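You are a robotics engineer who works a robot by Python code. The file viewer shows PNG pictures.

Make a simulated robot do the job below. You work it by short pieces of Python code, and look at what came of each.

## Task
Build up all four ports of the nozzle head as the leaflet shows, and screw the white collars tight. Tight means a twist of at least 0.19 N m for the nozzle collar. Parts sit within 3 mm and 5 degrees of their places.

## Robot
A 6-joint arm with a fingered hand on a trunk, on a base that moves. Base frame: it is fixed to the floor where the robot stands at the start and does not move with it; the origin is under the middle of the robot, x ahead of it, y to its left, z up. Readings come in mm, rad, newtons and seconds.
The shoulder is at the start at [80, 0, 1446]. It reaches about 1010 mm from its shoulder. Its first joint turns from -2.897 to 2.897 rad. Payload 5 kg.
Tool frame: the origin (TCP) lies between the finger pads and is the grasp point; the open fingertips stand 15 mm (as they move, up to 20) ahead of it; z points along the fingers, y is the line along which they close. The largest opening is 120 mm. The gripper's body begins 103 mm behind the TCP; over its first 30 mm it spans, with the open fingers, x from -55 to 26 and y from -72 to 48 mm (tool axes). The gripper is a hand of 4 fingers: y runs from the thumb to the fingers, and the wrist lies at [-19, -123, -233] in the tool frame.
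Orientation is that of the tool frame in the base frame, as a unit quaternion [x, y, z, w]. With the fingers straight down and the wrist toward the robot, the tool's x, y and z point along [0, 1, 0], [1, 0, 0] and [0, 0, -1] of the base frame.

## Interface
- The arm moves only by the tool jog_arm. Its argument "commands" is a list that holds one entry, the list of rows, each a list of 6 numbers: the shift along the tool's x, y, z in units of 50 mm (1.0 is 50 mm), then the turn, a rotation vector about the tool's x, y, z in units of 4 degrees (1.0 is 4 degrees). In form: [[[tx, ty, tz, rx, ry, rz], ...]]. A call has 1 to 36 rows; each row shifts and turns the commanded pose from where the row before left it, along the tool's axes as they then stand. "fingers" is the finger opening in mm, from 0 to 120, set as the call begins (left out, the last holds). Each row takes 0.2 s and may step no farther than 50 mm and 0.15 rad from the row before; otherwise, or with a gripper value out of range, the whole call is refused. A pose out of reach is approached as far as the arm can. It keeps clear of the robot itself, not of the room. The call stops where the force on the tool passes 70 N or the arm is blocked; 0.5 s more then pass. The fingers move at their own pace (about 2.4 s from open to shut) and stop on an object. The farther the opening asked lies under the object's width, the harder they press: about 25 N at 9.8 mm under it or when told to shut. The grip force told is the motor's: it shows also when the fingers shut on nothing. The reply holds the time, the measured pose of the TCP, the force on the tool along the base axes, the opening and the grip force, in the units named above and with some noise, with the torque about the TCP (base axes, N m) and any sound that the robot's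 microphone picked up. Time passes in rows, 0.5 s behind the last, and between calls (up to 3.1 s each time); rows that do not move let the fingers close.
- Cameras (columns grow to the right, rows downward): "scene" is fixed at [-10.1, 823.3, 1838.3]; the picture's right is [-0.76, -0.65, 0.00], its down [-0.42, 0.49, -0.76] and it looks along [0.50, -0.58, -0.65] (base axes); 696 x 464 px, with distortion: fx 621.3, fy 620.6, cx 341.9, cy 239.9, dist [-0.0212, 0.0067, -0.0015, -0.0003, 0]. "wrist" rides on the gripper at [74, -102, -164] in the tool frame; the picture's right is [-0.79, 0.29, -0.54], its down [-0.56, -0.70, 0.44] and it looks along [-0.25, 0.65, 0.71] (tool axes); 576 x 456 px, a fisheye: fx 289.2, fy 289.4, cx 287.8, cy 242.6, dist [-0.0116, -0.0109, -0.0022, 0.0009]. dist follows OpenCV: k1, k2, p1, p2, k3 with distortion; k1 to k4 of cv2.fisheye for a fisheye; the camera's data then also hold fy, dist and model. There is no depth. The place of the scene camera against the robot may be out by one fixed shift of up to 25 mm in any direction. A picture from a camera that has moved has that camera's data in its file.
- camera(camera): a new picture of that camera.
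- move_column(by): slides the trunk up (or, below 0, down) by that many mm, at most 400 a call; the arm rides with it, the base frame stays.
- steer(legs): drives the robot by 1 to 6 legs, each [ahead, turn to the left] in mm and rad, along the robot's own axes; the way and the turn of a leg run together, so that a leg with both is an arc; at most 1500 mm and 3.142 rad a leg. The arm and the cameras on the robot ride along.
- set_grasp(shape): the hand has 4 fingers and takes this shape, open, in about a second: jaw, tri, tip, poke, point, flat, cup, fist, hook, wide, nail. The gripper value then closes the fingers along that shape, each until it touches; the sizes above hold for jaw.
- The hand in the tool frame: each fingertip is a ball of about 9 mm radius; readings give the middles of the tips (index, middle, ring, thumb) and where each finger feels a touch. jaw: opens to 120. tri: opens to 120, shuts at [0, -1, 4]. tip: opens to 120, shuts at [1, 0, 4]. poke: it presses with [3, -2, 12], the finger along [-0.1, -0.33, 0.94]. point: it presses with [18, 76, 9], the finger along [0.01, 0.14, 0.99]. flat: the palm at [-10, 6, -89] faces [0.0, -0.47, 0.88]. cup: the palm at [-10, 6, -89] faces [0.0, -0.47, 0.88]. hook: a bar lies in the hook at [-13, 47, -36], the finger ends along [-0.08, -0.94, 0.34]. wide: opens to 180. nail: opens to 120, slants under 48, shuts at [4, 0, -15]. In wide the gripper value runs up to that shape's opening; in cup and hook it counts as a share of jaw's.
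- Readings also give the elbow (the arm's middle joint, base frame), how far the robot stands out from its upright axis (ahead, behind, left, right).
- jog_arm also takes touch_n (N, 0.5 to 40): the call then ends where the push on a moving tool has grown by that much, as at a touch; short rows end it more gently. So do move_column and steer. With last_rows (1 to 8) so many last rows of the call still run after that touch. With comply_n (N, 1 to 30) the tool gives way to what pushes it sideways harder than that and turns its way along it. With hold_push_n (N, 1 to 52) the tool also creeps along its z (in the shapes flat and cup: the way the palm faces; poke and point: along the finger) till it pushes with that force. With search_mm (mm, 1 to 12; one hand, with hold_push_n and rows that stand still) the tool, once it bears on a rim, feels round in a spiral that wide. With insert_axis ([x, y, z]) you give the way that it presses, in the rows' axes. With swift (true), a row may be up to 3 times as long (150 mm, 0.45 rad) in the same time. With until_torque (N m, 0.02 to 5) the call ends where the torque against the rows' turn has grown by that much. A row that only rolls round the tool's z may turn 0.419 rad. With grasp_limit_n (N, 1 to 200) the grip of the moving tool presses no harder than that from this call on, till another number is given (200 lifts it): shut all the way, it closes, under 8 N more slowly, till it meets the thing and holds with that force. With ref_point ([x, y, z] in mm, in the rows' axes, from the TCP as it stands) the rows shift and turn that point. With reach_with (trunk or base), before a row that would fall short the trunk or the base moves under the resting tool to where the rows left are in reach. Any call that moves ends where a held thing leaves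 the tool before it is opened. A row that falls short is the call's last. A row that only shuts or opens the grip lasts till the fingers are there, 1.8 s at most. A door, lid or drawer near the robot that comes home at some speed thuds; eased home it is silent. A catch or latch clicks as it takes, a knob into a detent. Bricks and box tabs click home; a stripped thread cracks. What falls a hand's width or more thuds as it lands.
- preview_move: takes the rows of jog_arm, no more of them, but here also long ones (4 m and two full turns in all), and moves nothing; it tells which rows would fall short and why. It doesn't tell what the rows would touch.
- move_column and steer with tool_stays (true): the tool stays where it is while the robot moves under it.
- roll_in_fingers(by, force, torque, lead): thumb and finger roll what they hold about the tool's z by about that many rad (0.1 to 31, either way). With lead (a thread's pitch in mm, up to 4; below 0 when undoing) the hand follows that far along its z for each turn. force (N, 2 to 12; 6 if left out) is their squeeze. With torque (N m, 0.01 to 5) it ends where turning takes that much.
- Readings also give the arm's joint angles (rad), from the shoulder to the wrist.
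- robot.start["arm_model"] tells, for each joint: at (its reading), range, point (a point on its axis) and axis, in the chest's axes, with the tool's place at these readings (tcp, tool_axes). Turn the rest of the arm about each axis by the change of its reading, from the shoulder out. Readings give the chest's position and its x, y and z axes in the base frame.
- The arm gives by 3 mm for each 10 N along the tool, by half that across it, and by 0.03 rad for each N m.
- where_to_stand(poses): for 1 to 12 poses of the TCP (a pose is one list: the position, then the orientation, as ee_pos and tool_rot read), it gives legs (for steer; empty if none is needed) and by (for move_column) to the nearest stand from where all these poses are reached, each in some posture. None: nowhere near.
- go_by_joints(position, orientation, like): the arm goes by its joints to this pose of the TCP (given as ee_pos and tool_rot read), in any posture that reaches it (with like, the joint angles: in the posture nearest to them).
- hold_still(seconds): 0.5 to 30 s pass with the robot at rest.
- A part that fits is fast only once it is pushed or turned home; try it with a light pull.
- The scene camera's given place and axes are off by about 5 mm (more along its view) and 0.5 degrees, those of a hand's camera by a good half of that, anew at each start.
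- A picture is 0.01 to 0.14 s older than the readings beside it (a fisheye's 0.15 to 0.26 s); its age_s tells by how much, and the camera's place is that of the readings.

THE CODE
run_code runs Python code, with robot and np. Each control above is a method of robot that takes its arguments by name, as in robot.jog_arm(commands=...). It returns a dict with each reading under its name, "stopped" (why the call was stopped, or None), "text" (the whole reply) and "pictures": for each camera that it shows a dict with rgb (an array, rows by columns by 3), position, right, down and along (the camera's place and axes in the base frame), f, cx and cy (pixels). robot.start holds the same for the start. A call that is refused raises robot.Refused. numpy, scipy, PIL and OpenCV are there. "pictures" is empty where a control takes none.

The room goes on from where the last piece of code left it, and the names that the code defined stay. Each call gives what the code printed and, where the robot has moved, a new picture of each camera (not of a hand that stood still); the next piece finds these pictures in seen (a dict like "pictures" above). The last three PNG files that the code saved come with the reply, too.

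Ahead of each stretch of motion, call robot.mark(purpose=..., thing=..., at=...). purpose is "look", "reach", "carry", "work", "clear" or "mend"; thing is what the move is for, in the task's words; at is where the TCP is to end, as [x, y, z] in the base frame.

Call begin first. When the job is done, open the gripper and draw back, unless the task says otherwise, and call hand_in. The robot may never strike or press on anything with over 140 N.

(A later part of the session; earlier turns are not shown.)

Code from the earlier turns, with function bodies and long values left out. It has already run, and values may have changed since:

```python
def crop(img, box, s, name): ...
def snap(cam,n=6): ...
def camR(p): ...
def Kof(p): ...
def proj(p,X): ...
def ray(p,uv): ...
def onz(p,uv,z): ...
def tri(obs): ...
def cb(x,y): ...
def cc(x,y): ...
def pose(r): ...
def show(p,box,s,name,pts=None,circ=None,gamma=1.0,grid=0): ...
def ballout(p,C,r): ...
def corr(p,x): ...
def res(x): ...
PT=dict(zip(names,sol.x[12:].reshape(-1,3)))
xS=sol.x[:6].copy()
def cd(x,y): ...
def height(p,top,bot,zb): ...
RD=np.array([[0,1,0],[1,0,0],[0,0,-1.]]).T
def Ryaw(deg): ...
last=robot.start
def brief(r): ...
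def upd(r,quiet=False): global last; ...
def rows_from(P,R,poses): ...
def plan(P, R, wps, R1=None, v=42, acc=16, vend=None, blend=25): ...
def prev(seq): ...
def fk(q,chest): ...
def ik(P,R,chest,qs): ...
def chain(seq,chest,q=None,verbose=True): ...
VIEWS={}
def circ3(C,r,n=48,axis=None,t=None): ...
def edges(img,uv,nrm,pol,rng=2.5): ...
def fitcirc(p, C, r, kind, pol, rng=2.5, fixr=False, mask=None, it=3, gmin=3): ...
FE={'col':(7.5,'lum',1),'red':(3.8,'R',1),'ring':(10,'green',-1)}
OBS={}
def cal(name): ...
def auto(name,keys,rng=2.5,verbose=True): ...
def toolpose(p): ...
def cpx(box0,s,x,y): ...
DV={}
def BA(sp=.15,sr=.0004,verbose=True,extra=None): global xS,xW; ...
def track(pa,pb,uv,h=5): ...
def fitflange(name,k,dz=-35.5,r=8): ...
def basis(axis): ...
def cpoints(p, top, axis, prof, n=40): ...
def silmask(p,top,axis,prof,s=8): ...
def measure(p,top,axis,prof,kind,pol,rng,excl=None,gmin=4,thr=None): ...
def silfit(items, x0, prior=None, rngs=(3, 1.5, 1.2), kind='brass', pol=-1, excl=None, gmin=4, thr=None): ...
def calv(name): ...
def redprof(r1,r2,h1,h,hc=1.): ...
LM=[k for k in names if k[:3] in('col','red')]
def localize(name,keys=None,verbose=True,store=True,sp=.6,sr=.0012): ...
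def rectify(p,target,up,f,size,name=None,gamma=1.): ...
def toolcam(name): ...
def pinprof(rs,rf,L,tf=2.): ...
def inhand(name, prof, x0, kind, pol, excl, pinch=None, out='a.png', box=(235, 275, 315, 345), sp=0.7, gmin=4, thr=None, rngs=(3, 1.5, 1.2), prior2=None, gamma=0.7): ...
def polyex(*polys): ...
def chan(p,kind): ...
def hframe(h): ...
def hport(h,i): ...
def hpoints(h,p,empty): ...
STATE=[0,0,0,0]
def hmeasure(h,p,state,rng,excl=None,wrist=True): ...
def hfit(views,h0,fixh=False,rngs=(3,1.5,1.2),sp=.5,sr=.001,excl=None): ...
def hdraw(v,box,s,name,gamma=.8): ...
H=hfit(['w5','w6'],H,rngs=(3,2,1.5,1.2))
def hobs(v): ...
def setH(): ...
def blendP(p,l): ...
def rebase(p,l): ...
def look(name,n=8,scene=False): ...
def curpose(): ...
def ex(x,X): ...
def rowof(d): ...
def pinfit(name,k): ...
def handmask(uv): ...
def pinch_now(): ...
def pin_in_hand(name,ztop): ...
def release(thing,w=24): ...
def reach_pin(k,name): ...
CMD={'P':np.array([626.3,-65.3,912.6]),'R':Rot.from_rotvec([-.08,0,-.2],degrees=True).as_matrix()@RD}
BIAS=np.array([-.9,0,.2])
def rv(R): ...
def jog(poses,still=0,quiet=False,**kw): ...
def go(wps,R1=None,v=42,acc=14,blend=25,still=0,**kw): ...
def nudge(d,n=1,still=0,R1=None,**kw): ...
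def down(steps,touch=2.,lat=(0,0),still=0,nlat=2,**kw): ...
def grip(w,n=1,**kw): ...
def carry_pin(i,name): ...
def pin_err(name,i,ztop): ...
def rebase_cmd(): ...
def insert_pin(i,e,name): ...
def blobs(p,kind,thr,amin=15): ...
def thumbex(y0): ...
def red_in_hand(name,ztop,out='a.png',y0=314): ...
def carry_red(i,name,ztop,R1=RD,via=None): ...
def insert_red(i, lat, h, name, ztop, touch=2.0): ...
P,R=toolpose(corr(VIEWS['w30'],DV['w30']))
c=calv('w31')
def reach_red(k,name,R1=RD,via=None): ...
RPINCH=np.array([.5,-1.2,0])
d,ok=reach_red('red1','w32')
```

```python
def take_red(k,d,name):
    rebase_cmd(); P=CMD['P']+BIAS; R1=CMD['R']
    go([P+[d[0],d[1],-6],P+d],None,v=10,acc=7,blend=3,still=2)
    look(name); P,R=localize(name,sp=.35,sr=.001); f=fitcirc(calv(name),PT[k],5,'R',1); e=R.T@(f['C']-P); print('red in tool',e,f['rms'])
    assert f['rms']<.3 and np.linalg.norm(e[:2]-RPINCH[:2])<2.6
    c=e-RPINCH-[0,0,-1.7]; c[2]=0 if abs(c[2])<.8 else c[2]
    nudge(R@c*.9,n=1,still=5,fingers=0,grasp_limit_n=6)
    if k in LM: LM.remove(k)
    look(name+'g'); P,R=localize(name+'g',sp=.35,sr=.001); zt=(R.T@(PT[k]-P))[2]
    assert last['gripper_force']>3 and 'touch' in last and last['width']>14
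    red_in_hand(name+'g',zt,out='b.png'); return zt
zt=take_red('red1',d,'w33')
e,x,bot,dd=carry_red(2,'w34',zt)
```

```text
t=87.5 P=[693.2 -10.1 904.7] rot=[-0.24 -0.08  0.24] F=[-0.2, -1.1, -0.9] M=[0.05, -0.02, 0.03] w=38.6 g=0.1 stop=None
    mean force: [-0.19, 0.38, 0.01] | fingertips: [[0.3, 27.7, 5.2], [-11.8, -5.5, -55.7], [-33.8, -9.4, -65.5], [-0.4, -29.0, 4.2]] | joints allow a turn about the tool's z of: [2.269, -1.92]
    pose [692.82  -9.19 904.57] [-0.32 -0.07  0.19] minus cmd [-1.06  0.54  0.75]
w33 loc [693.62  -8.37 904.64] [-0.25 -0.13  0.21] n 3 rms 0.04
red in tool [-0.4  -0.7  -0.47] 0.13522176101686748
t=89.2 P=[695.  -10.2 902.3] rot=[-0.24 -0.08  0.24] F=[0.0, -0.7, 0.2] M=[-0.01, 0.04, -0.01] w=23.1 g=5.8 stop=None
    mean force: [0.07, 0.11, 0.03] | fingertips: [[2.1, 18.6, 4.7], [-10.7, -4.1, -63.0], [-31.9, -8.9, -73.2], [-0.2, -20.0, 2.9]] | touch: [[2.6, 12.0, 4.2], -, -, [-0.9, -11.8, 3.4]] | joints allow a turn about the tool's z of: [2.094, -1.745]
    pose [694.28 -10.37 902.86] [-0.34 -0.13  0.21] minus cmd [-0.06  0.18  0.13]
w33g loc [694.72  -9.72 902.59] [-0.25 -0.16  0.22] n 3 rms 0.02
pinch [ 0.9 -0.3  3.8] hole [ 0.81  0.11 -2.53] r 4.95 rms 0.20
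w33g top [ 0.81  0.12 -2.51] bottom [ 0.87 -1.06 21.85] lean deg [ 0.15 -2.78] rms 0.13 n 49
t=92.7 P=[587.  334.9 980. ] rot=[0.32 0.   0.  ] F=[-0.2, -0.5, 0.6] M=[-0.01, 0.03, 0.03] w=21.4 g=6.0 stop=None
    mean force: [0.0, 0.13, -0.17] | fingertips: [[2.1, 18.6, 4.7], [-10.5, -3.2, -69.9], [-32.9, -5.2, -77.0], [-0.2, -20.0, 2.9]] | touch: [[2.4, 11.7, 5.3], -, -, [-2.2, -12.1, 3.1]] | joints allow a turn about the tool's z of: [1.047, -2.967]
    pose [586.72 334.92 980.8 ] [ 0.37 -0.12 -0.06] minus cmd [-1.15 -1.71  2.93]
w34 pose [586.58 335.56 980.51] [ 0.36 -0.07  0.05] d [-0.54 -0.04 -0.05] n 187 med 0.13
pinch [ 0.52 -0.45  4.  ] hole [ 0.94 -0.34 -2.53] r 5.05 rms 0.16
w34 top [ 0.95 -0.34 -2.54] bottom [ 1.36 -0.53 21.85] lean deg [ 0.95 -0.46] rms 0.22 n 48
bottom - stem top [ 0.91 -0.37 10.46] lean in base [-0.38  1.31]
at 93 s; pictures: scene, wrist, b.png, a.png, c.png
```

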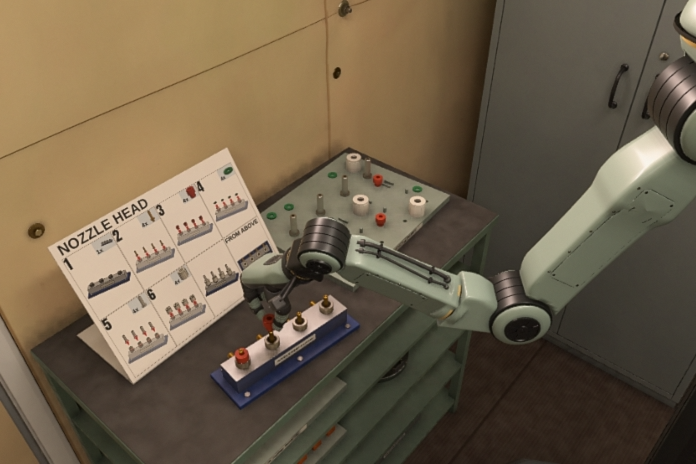

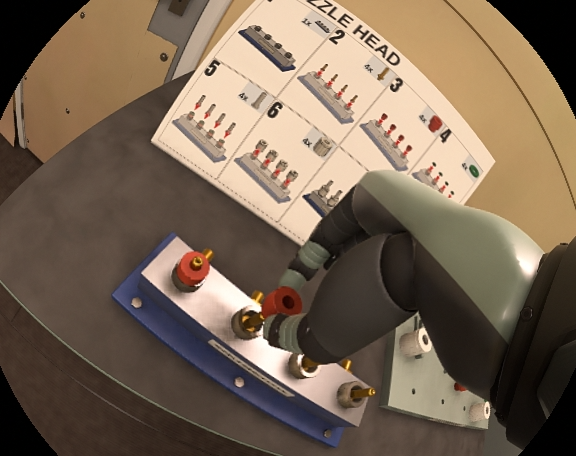

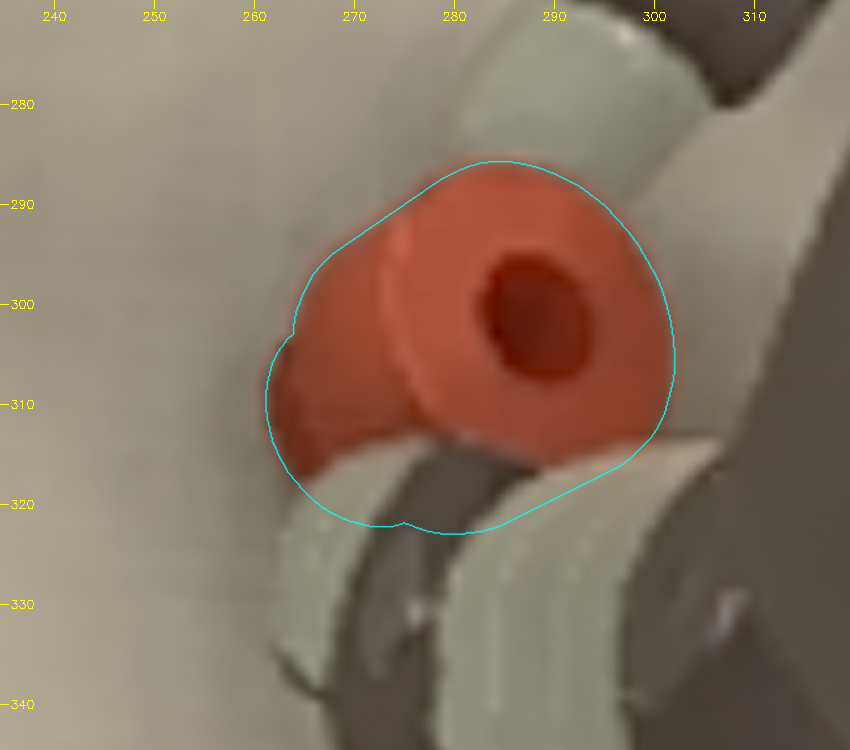

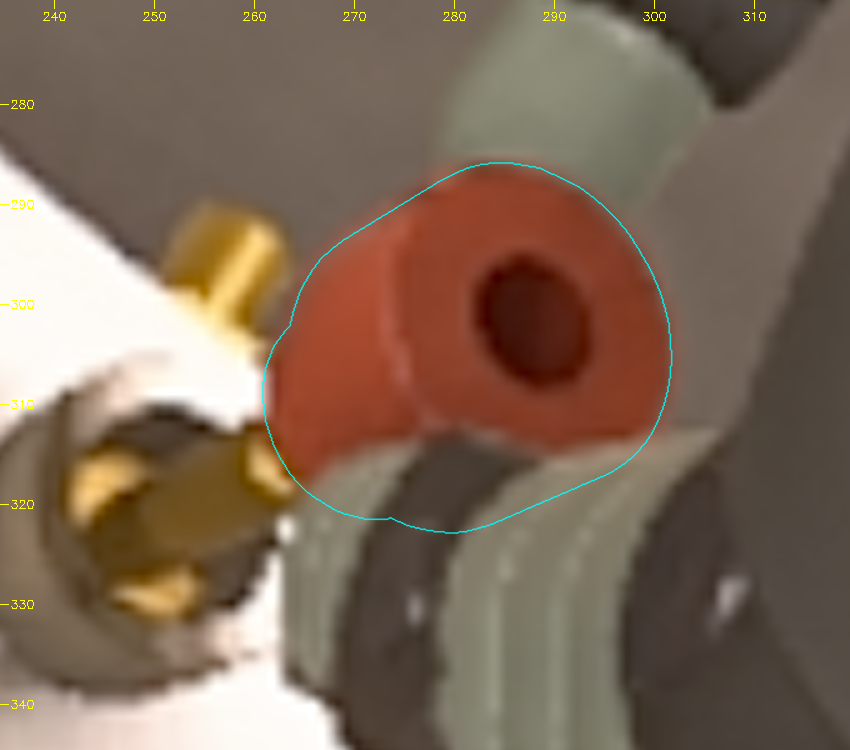

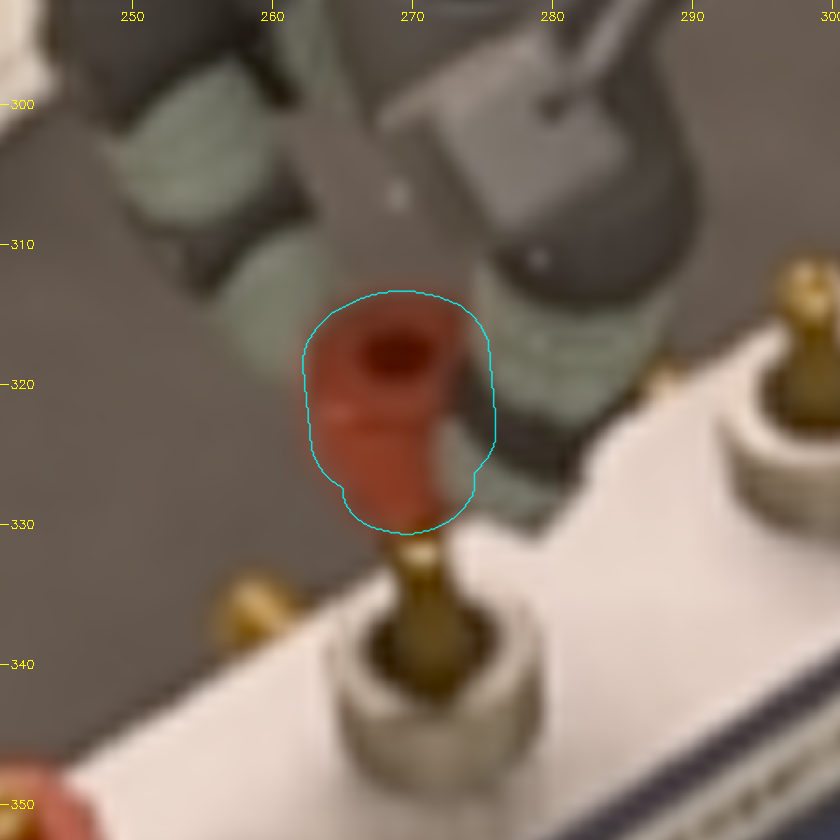

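```python
def insert_red(i,lat,h,name,ztop,touch=3.5):
    steps=[2.5]*int((h-2)//2.5); n=int(np.ceil((h+1-sum(steps))/1.5)); steps+=[1.5]*n; rest=h+31.7-sum(steps)
    m=int((rest-3)//2.5); steps+=[2.5]*m+[1.5]*int(np.ceil((rest-2.5*m+3)/1.5))
    rebase_cmd(); down(steps,touch=touch,lat=lat)
    look(name); hfit([name],H,fixh=True,sp=.35); c=calv(name)
    P,R=toolpose(corr(VIEWS[name],DV[name])); print('TCP - rim',P-hport(H,i),'top over rim',P[2]-ztop-H[2])
    show(c,(235,270,320,345),10,'a.png',grid=10,gamma=.7,circ=[proj(c,circ3(hport(H,i)+[0,0,13.8],12.2)),proj(c,circ3(hport(H,i)+[0,0,21.5],4))])
    return P[2]-ztop-H[2]
top=insert_red(2,(-.7,-.6),10.5,'w35',zt)
```

```text
t=97.7 P=[585.7 335.8 938.1] rot=[ 0.41 -0.08  0.  ] F=[0.7, -0.4, 0.9] M=[0.01, 0.0, -0.01] w=19.9 g=5.8 stop=stopped in row 22: the force on the tool changed by as much as was asked; the commanded pose now lies on the row's line, as far along as the tool got
    fingertips: [[0.6, 17.4, 5.3], [-10.5, -3.2, -69.9], [-33.1, -4.7, -77.9], [0.3, -20.2, 3.9]] | touch: [[1.7, 11.5, 4.9], -, -, [-1.5, -12.0, 4.5]] | joints allow a turn about the tool's z of: [1.396, -2.618] | stopped in row 22: the force on the tool changed by as much as was asked; the commanded pose now lies on the row's line, as far along as the tool got
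    pose [585.88 335.71 938.  ] [ 0.39 -0.06 -0.11] minus cmd [-0.59  1.39  0.2 ]
w35 pose [585.91 336.13 937.98] [ 0.37 -0.05 -0.01] d [-0.27 -0.09 -0.1 ] n 146 med 0.12
TCP - rim [ 0.74 -1.3  11.28] top over rim 13.808054690334643
at 98 s; pictures: scene, wrist, a.png
```

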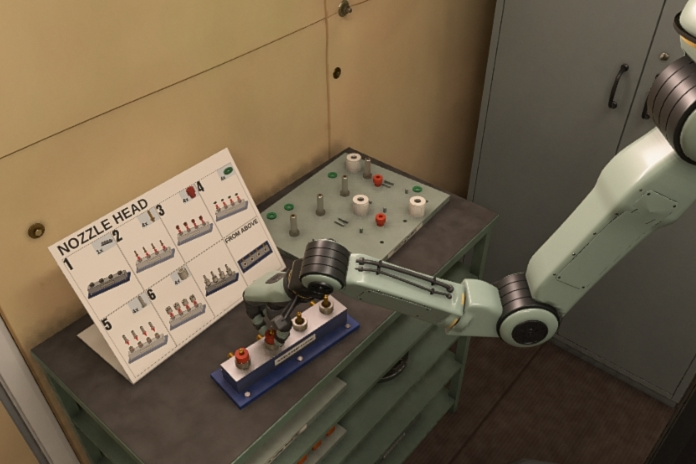

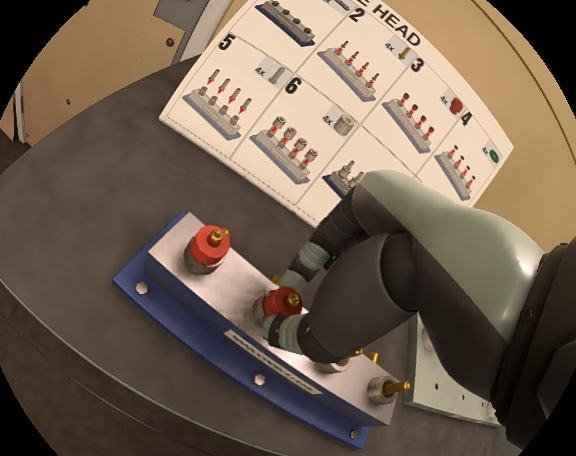

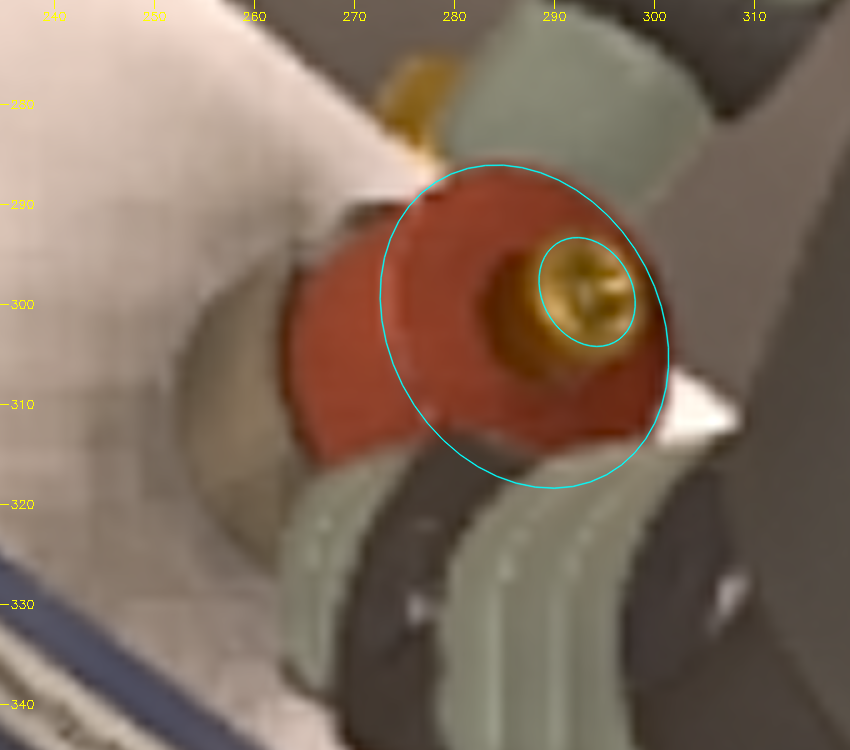

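```python
release('red piece',w=38); STATE[2]=2
RPINCH=np.array([.6,-.8,0])
d,ok=reach_red('red3','w36'); print(d,ok)
```

```text
t=99.4 P=[585.8 335.9 937.8] rot=[ 0.41 -0.08  0.  ] F=[0.6, 0.1, 0.6] M=[0.02, 0.02, 0.04] w=37.8 g=0.0 stop=None
    mean force: [-0.04, -0.08, 0.34] | fingertips: [[-0.3, 29.1, 5.0], [-11.3, -4.5, -58.0], [-32.4, -8.8, -66.0], [-1.5, -29.5, 3.9]] | joints allow a turn about the tool's z of: [1.396, -2.618]
    pose [585.84 335.67 937.44] [ 0.39 -0.05 -0.11] minus cmd [-0.63  1.35 -0.36]
t=103.4 P=[ 674.7 -116.2  922.8] rot=[ 0.08 -0.08  0.32] F=[-1.1, 0.6, -0.4] M=[-0.02, 0.0, 0.0] w=37.8 g=0.1 stop=None
    mean force: [0.09, 0.02, -0.08] | fingertips: [[-0.3, 29.1, 5.0], [-10.4, -5.0, -55.8], [-33.3, -7.6, -65.1], [-1.5, -29.5, 3.9]] | joints allow a turn about the tool's z of: [2.618, -1.745]
    pose [ 674.62 -116.53  923.72] [-0.06 -0.03  0.23] minus cmd [ 2.28 -0.56  0.31]
w36 loc [ 674.65 -116.19  923.85] [-0.03 -0.03  0.25] n 1 rms 0.02
{'C': array([ 670.78, -115.82,  905.11]), 'r': np.float64(5.095892478583002), 'uv': array([272.24, 313.77]), 'rms': np.float64(0.10918079352496315), 'n': 48}
red in tool [ 0.4  -3.88 18.74]
[ -3.07  -0.23 -20.24] True
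at 103 s; pictures: scene, wrist, b.png, a.png
```

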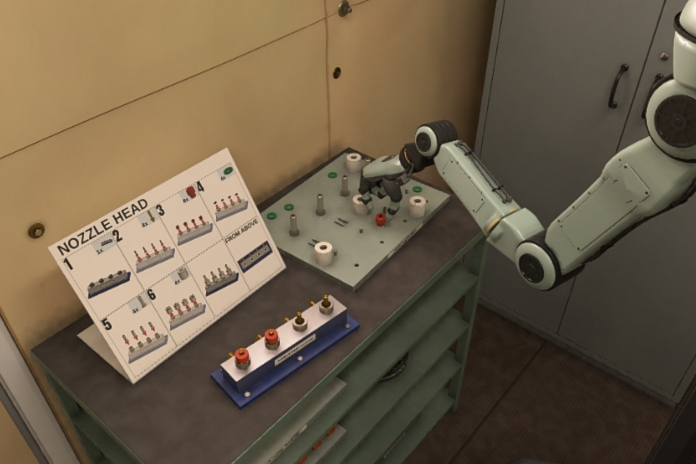

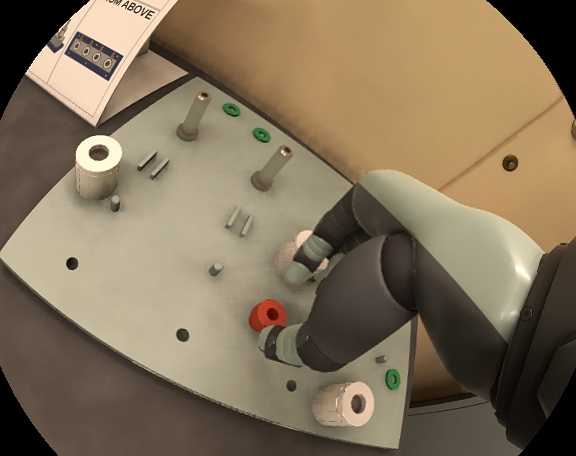

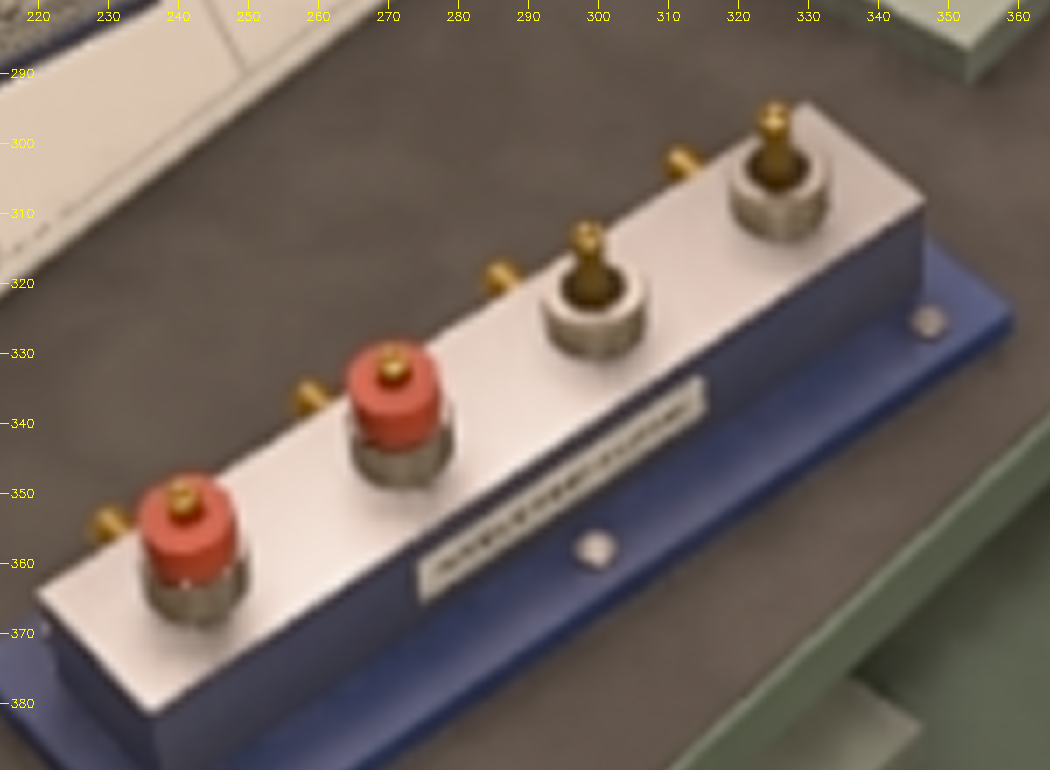

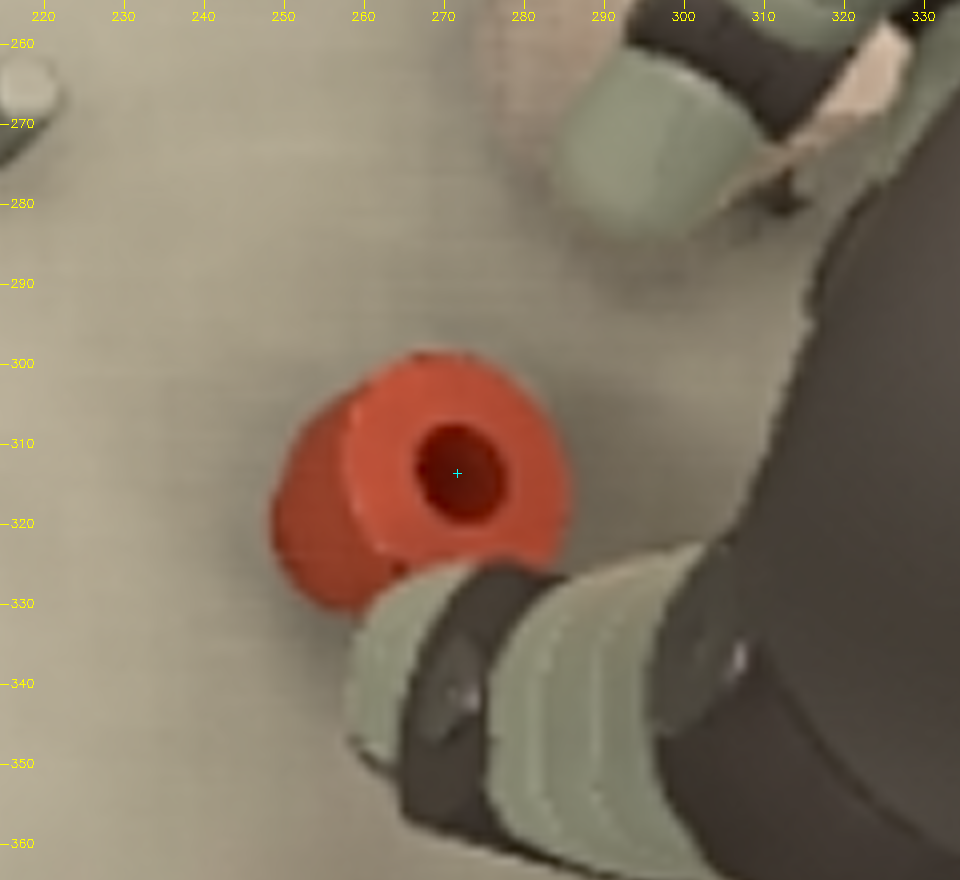

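```python
FE['hole']=(4.6,'lum',1)
for j in (1,2,3,4):
    X=np.r_[PT['pin%d'%j][:2],880.]; ob=[]
    for v in ['w14','w15','w19','w20','w25','w27','w32','w33','w36']:
        if (j==2 and v in('w14','w15')) or (j==3 and v in('w14','w15','w19','w20')): continue
        c=calv(v); uv=proj(c,X)[0]
        if not(10<uv[0]<566 and 10<uv[1]<446) or handmask(uv)[0]: continue
        f=fitcirc(c,X,4.6,'lum',1)
        if f and f['rms']<.25 and f['n']>44 and abs(f['r']-4.6)<.8: ob.append((c,f['uv'])); OBS[(v,'hole%d'%j)]=(f['uv'],.15)
    if len(ob)>1: Xh,e=tri(ob); print(j,len(ob),Xh,X,np.abs(e).max())
    PT['hole%d'%j]=Xh if len(ob)>2 else X
    LM.append('hole%d'%j)
zt=take_red('red3',d,'w37')
e,x,bot,dd=carry_red(1,'w38',zt)
```

```text
1 8 [623.59  34.43 879.08] [623.77  34.5  880.  ] 0.2609251824821399
2 5 [628.35 -65.6  878.86] [628.4  -65.26 880.  ] 0.3315772797836303
3 4 [ 633.27 -166.26  878.3 ] [ 633.38 -165.09  880.  ] 0.18819221385268747
t=104.7 P=[ 671.3 -116.7  904.3] rot=[ 0.08 -0.08  0.32] F=[-0.1, -0.2, 0.2] M=[0.02, -0.02, 0.02] w=37.8 g=0.0 stop=None
    mean force: [-0.08, -0.36, 0.1] | fingertips: [[-0.3, 29.1, 5.0], [-10.4, -5.0, -55.8], [-33.3, -7.6, -65.1], [-1.5, -29.5, 3.9]] | joints allow a turn about the tool's z of: [2.443, -1.745]
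    pose [ 670.82 -116.42  904.86] [-0.02  0.04  0.19] minus cmd [-1.17  0.34  1.48]
w37 loc [ 671.47 -115.93  904.31] [0.02 0.03 0.22] n 5 rms 0.13
red in tool [ 0.5  -0.88 -0.8 ] 0.1841531109922063
t=107.0 P=[ 669.5 -117.9  902.9] rot=[ 0.08 -0.08  0.32] F=[0.1, -0.7, 0.5] M=[-0.01, 0.01, -0.04] w=19.7 g=5.9 stop=None
    mean force: [-0.01, 0.08, 0.12] | fingertips: [[0.3, 18.2, 4.7], [-11.2, -3.2, -69.1], [-33.2, -6.5, -77.8], [0.1, -20.3, 3.4]] | touch: [[0.1, 11.5, 5.5], -, -, [2.3, -12.6, 3.4]] | joints allow a turn about the tool's z of: [2.443, -1.745]
    pose [ 670.3  -116.55  904.  ] [-0.1   0.03  0.22] minus cmd [-1.62  0.3   1.43]
w37g loc [ 670.53 -116.39  903.81] [-0.08  0.02  0.17] n 4 rms 0.06
pinch [ 0.7  -0.8   4.25] hole [ 0.13 -0.05 -1.3 ] r 4.95 rms 0.17
w37g top [ 0.26 -0.14 -1.4 ] bottom [ 0.41 -0.72 22.98] lean deg [ 0.35 -1.35] rms 0.20 n 48
t=110.7 P=[578.1 269.5 978.7] rot=[-0.08 -0.08  0.32] F=[-0.8, -0.7, -0.3] M=[0.02, -0.02, -0.03] w=19.7 g=5.9 stop=None
    mean force: [0.24, 0.37, -0.23] | fingertips: [[0.3, 18.2, 4.7], [-10.9, -2.8, -70.1], [-34.8, -4.9, -77.1], [0.1, -20.3, 3.4]] | touch: [[-0.6, 11.2, 5.1], -, -, [1.9, -12.1, 2.8]] | joints allow a turn about the tool's z of: [0.873, -2.094]
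    pose [577.59 269.48 979.41] [-0.13  0.02  0.09] minus cmd [-0.71  0.29  0.31]
w38 pose [578.05 270.1  979.14] [-0.08 -0.05  0.18] d [-0.36 -0.15  0.26] n 173 med 0.09
pinch [ 0.42 -0.75  4.  ] hole [ 0.13  0.07 -1.3 ] r 4.99 rms 0.16
w38 top [ 0.21 -0.   -1.43] bottom [ 0.8  -1.11 22.92] lean deg [ 1.4  -2.62] rms 0.32 n 48
bottom - stem top [1.35 0.88 8.01] lean in base [-2.57  1.31]
at 111 s; pictures: scene, wrist, b.png, a.png, c.png
```

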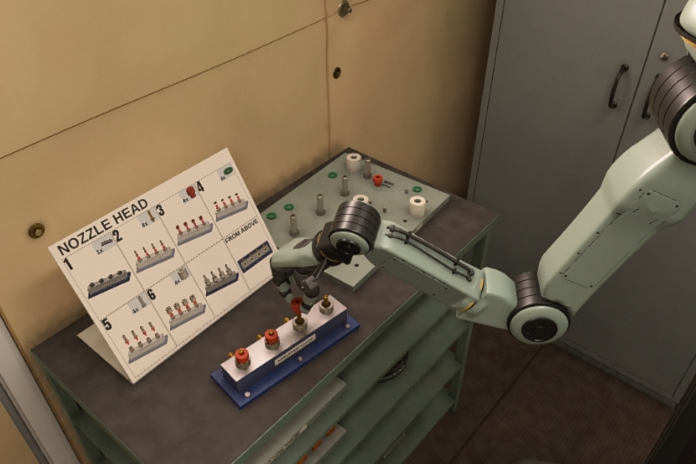

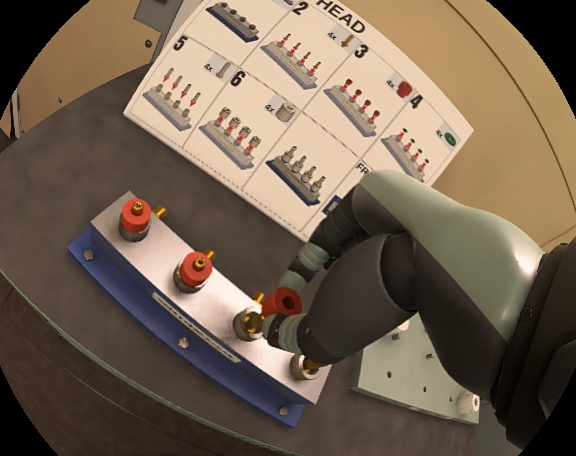

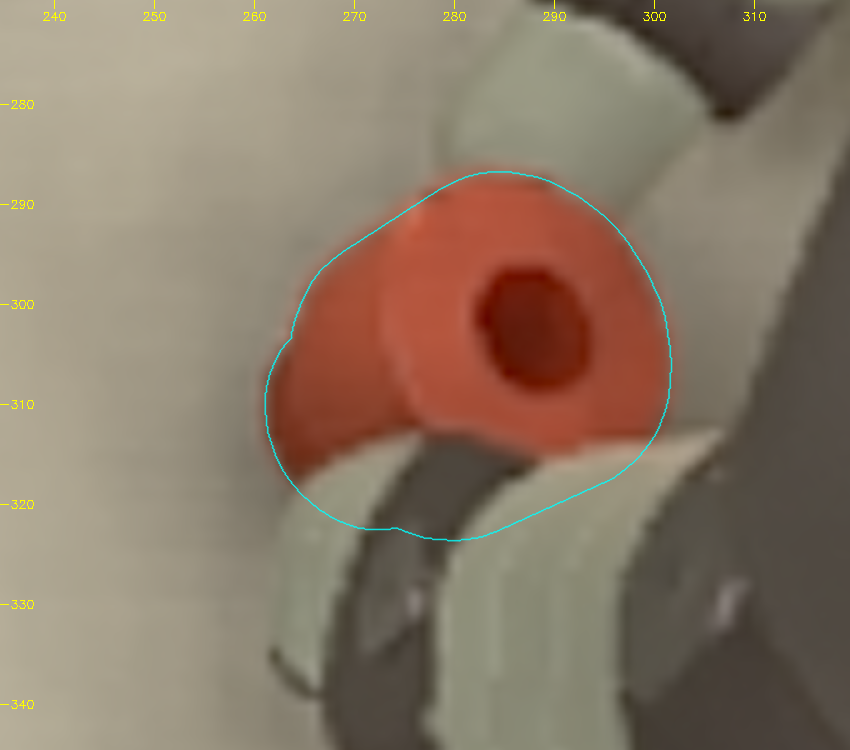

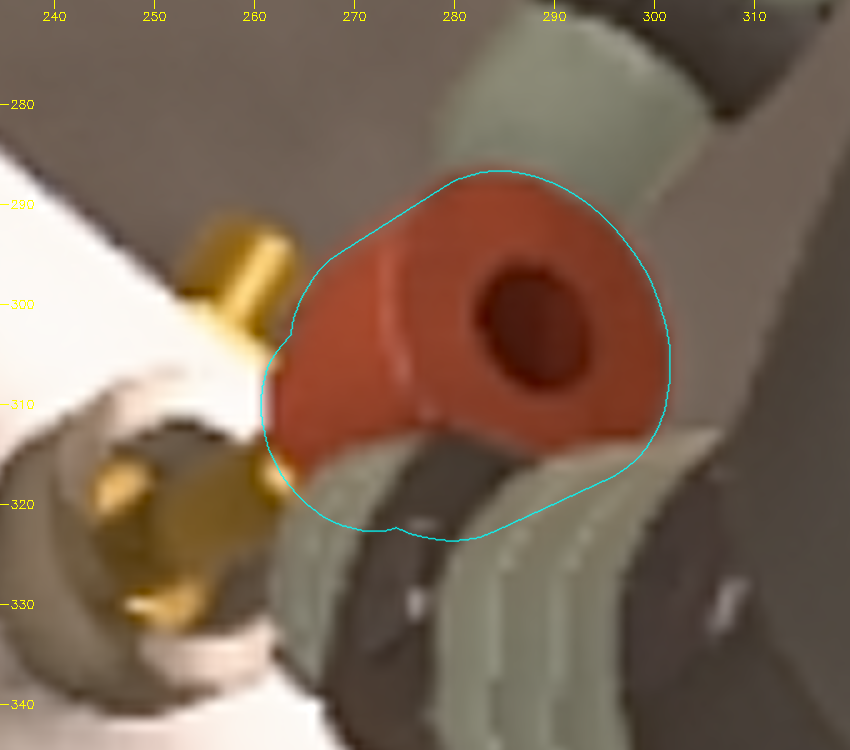

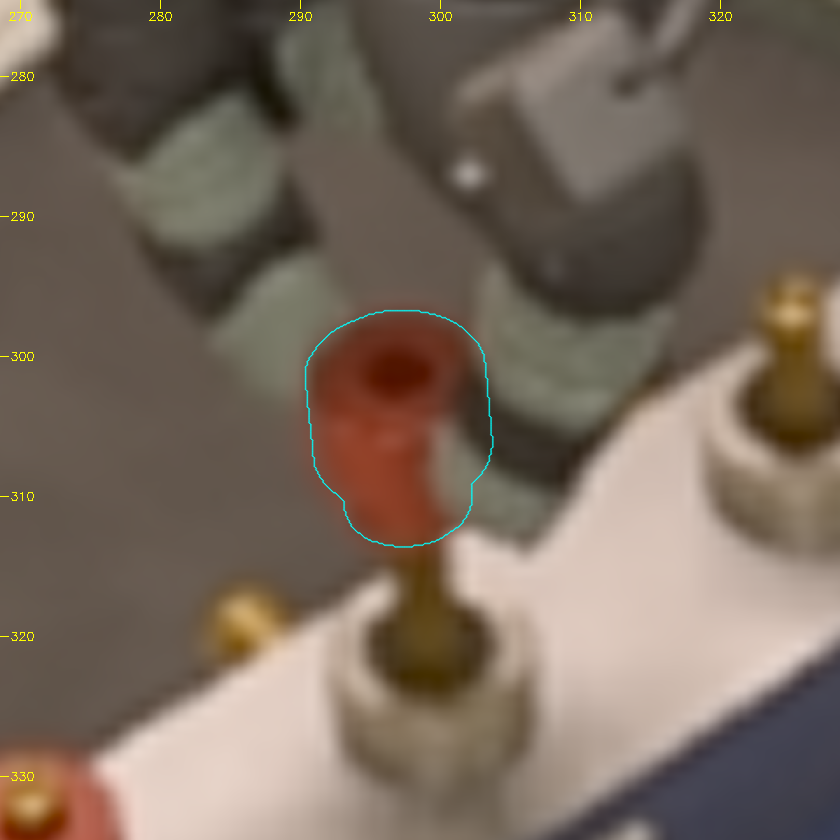

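```python
top=insert_red(1,(-1.5,-1.4),8.0,'w39',zt)
```

```text
t=115.6 P=[577.3 268.  938.3] rot=[-0.08 -0.08  0.32] F=[-0.8, -0.3, 0.3] M=[0.01, 0.01, -0.02] w=20.8 g=4.6 stop=stopped in row 21: the force on the tool changed by as much as was asked; the commanded pose now lies on the row's line, as far along as the tool got
    fingertips: [[2.1, 18.2, 4.7], [-11.0, -3.6, -66.9], [-32.9, -6.0, -75.3], [0.3, -20.8, 2.8]] | touch: [[-0.6, 11.4, 4.7], -, -, [2.8, -13.3, 2.9]] | joints allow a turn about the tool's z of: [1.222, -2.443] | stopped in row 21: the force on the tool changed by as much as was asked; the commanded pose now lies on the row's line, as far along as the tool got
    pose [577.12 268.3  938.25] [-0.07  0.09  0.1 ] minus cmd [0.59 0.22 0.2 ]
w39 pose [577.08 269.   937.8 ] [-0.06  0.09  0.19] d [-0.69 -0.    0.09] n 148 med 0.12
TCP - rim [ 1.48 -0.99 11.1 ] top over rim 12.393255374946193
at 116 s; pictures: scene, wrist, a.png
```

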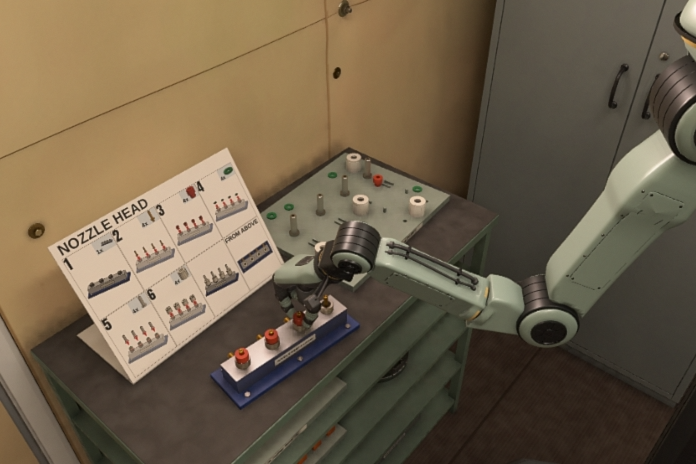

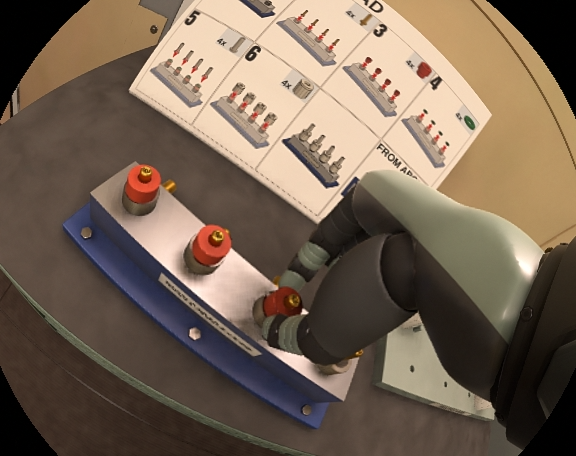

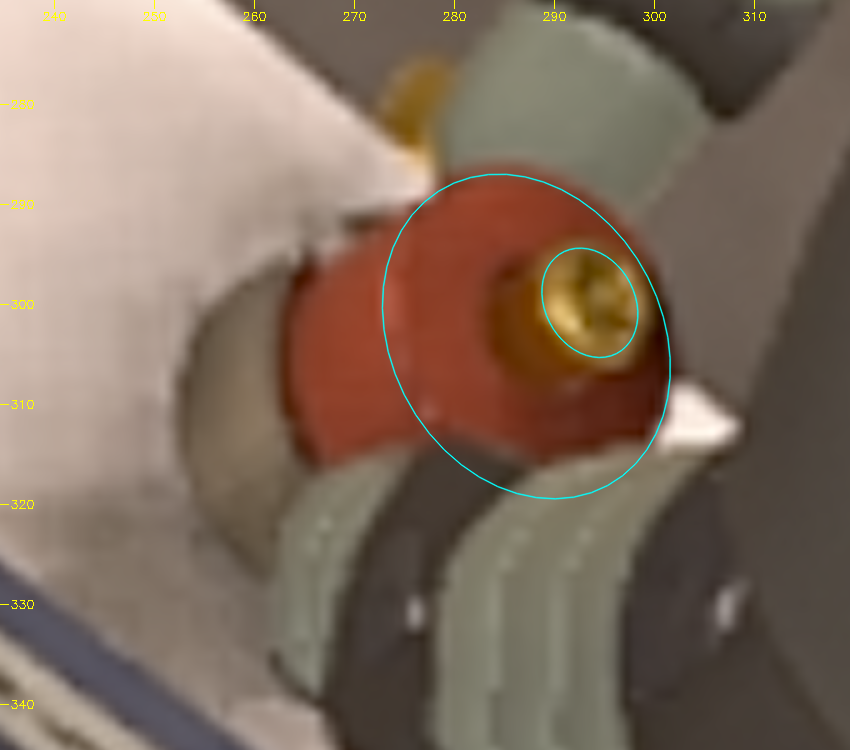

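```python
def ontoolx(s,v,uv,x):
    P,R=toolpose(corr(VIEWS[v],DV.get(v,np.zeros(6)))); o=R.T@(s['position']-P); d=ray(s,uv)@R
    return o+d*((x-o[0])/d[:,0])[:,None]
s=corr(VIEWS['w25_s'],xS); P,R=toolpose(corr(VIEWS['w25'],DV['w25']))
show(s,(340,170,420,255),13,'a.png',grid=5,gamma=.55,pts=proj(s,P+VIEWS['w25']['tips']@R.T))
s2=corr(VIEWS['w36_s'],xS); P,R=toolpose(corr(VIEWS['w36'],DV['w36']))
show(s2,(345,140,425,225),13,'b.png',grid=5,gamma=.55,pts=proj(s2,P+VIEWS['w36']['tips']@R.T))
show(calv('w25'),(250,160,430,380),5,'c.png',grid=10,gamma=.55)
```

```text
at 116 s; pictures: a.png, b.png, c.png
```

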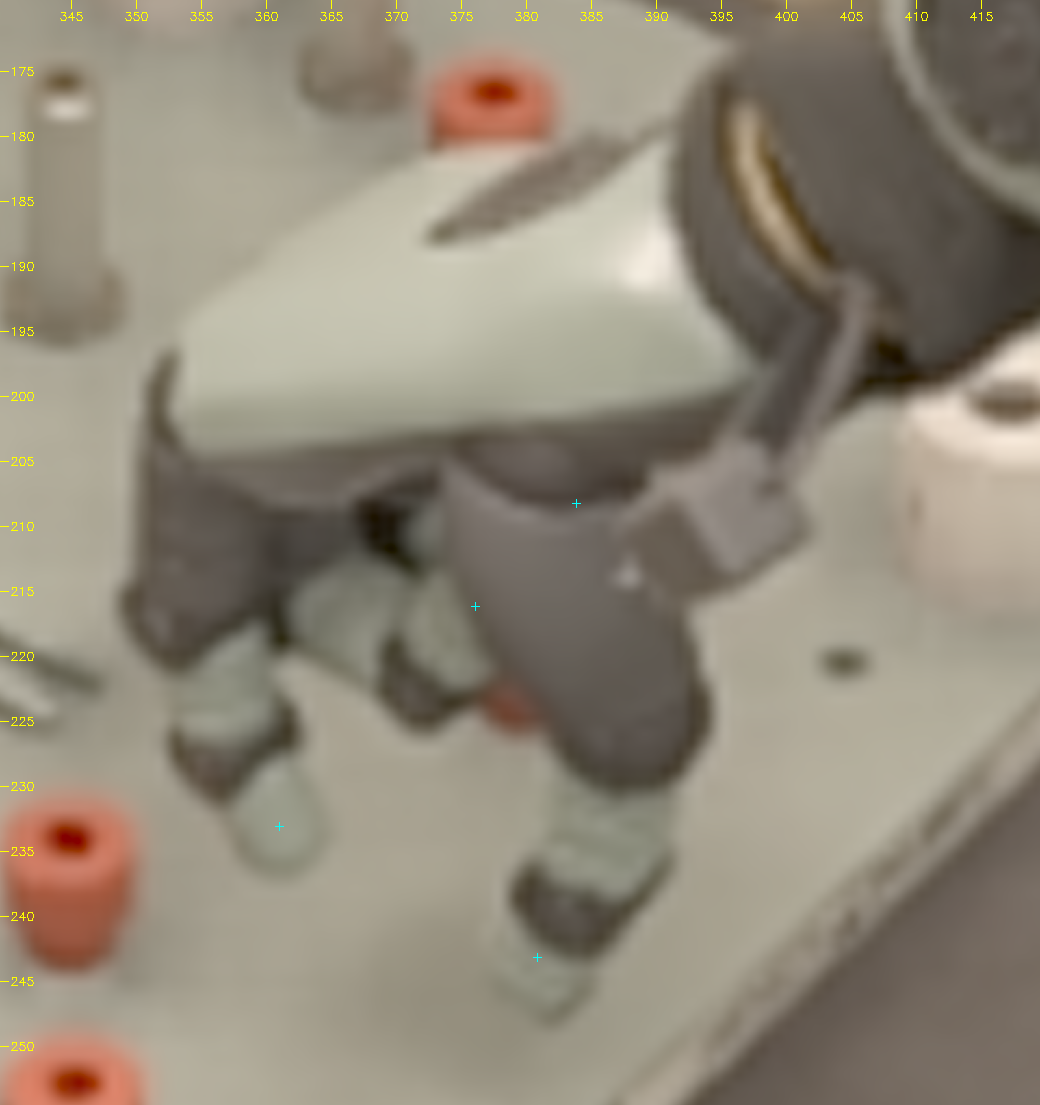

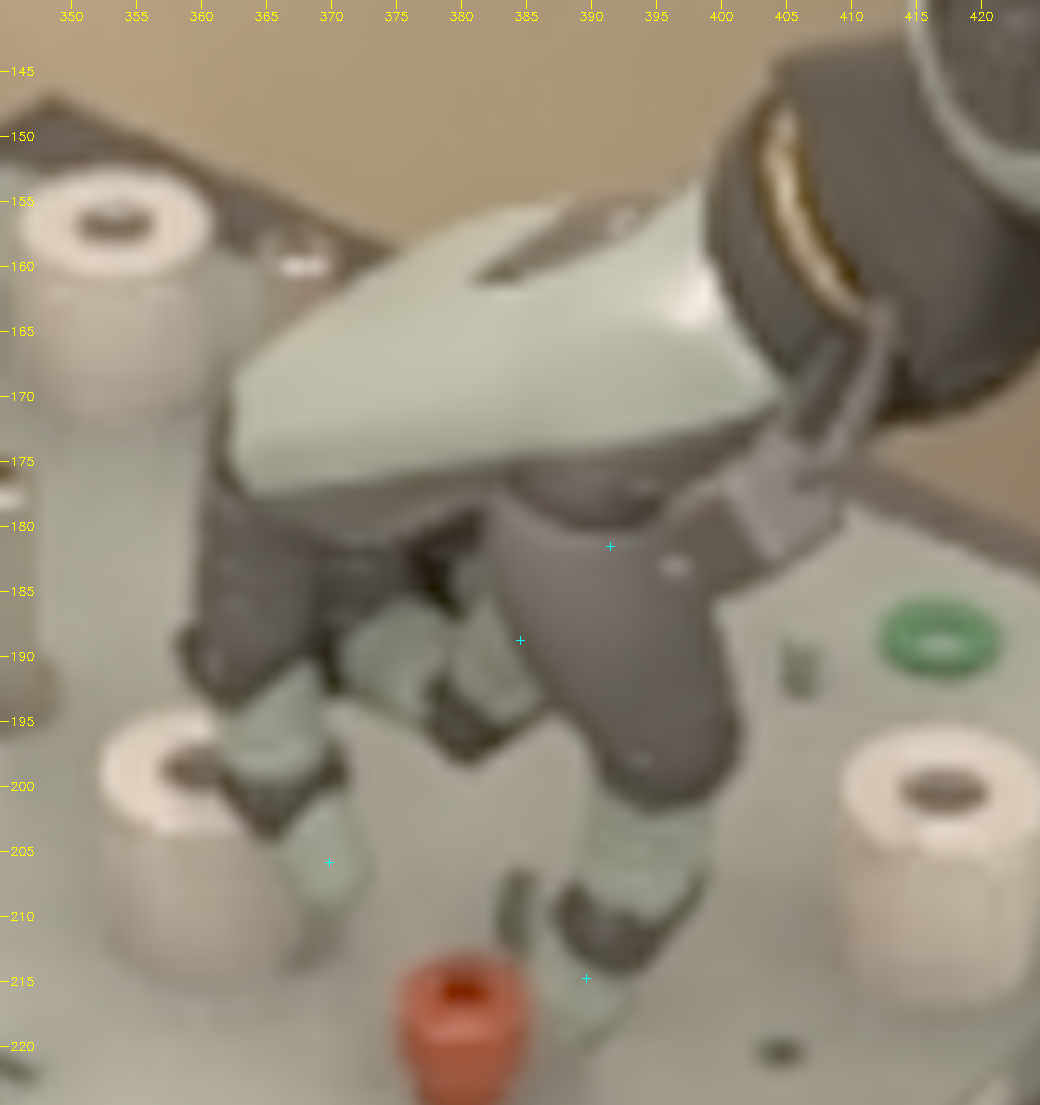

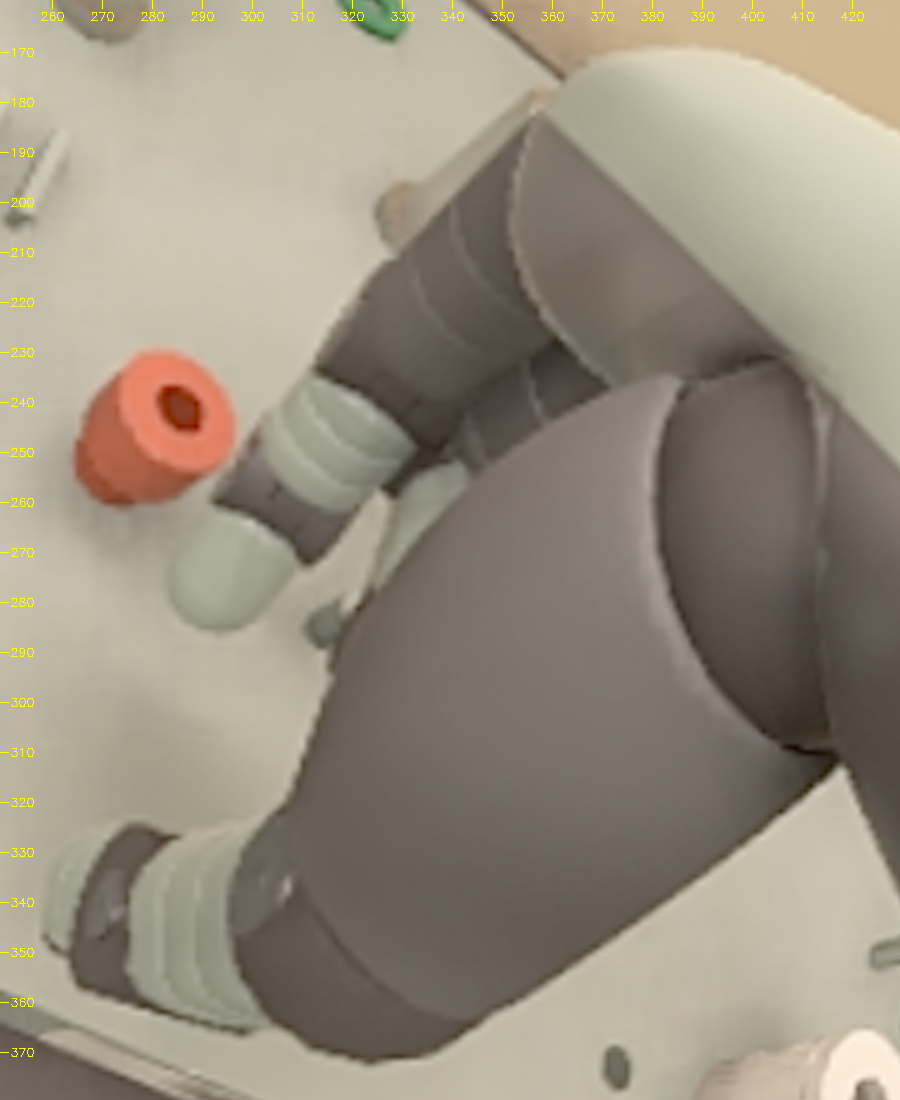

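```python
w=calv('w25'); P,R=toolpose(corr(VIEWS['w25'],DV['w25']))
for nm,a,b in [('iDIP',(357.5,226),(306,259)),('iPIP',(354.5,215.5),(328,232)),('tDIP',(384.5,238.5),(278,341)),('tPIP',(388,223),(325,343))]:
    X,e=tri([(s,a),(w,b)]); print(nm,R.T@(X-P),np.abs(e).max())
print('index plane',ontoolx(s,'w25',[(357.5,226),(354.5,215.5),(356,201)],3))
print('middle plane',ontoolx(s,'w25',[(362,213),(372,221.5),(376,216)],-12))
print('thumb plane',ontoolx(s,'w25',[(384.5,238.5),(388,223),(382,205)],0))
```

```text
iDIP [  2.02  36.69 -11.95] 1.2991565628803983
iPIP [  5.64  43.47 -41.14] 1.6544489074595958
tDIP [  6.94 -41.27 -22.23] 2.2569222512371994
tPIP [ 10.64 -52.96 -73.78] 1.1967155317172455
index plane [[  3.    36.65 -14.21]
 [  3.    45.81 -40.06]
 [  3.    42.1  -82.74]]
middle plane [[-12.    36.17 -43.04]
 [-12.     7.16 -33.26]
 [-12.    -3.32 -54.31]]
thumb plane [[   0.    -38.    -15.37]
 [   0.    -44.99  -63.26]
 [   0.    -26.73 -103.33]]
at 116 s; pictures: none, as the robot has not moved
```

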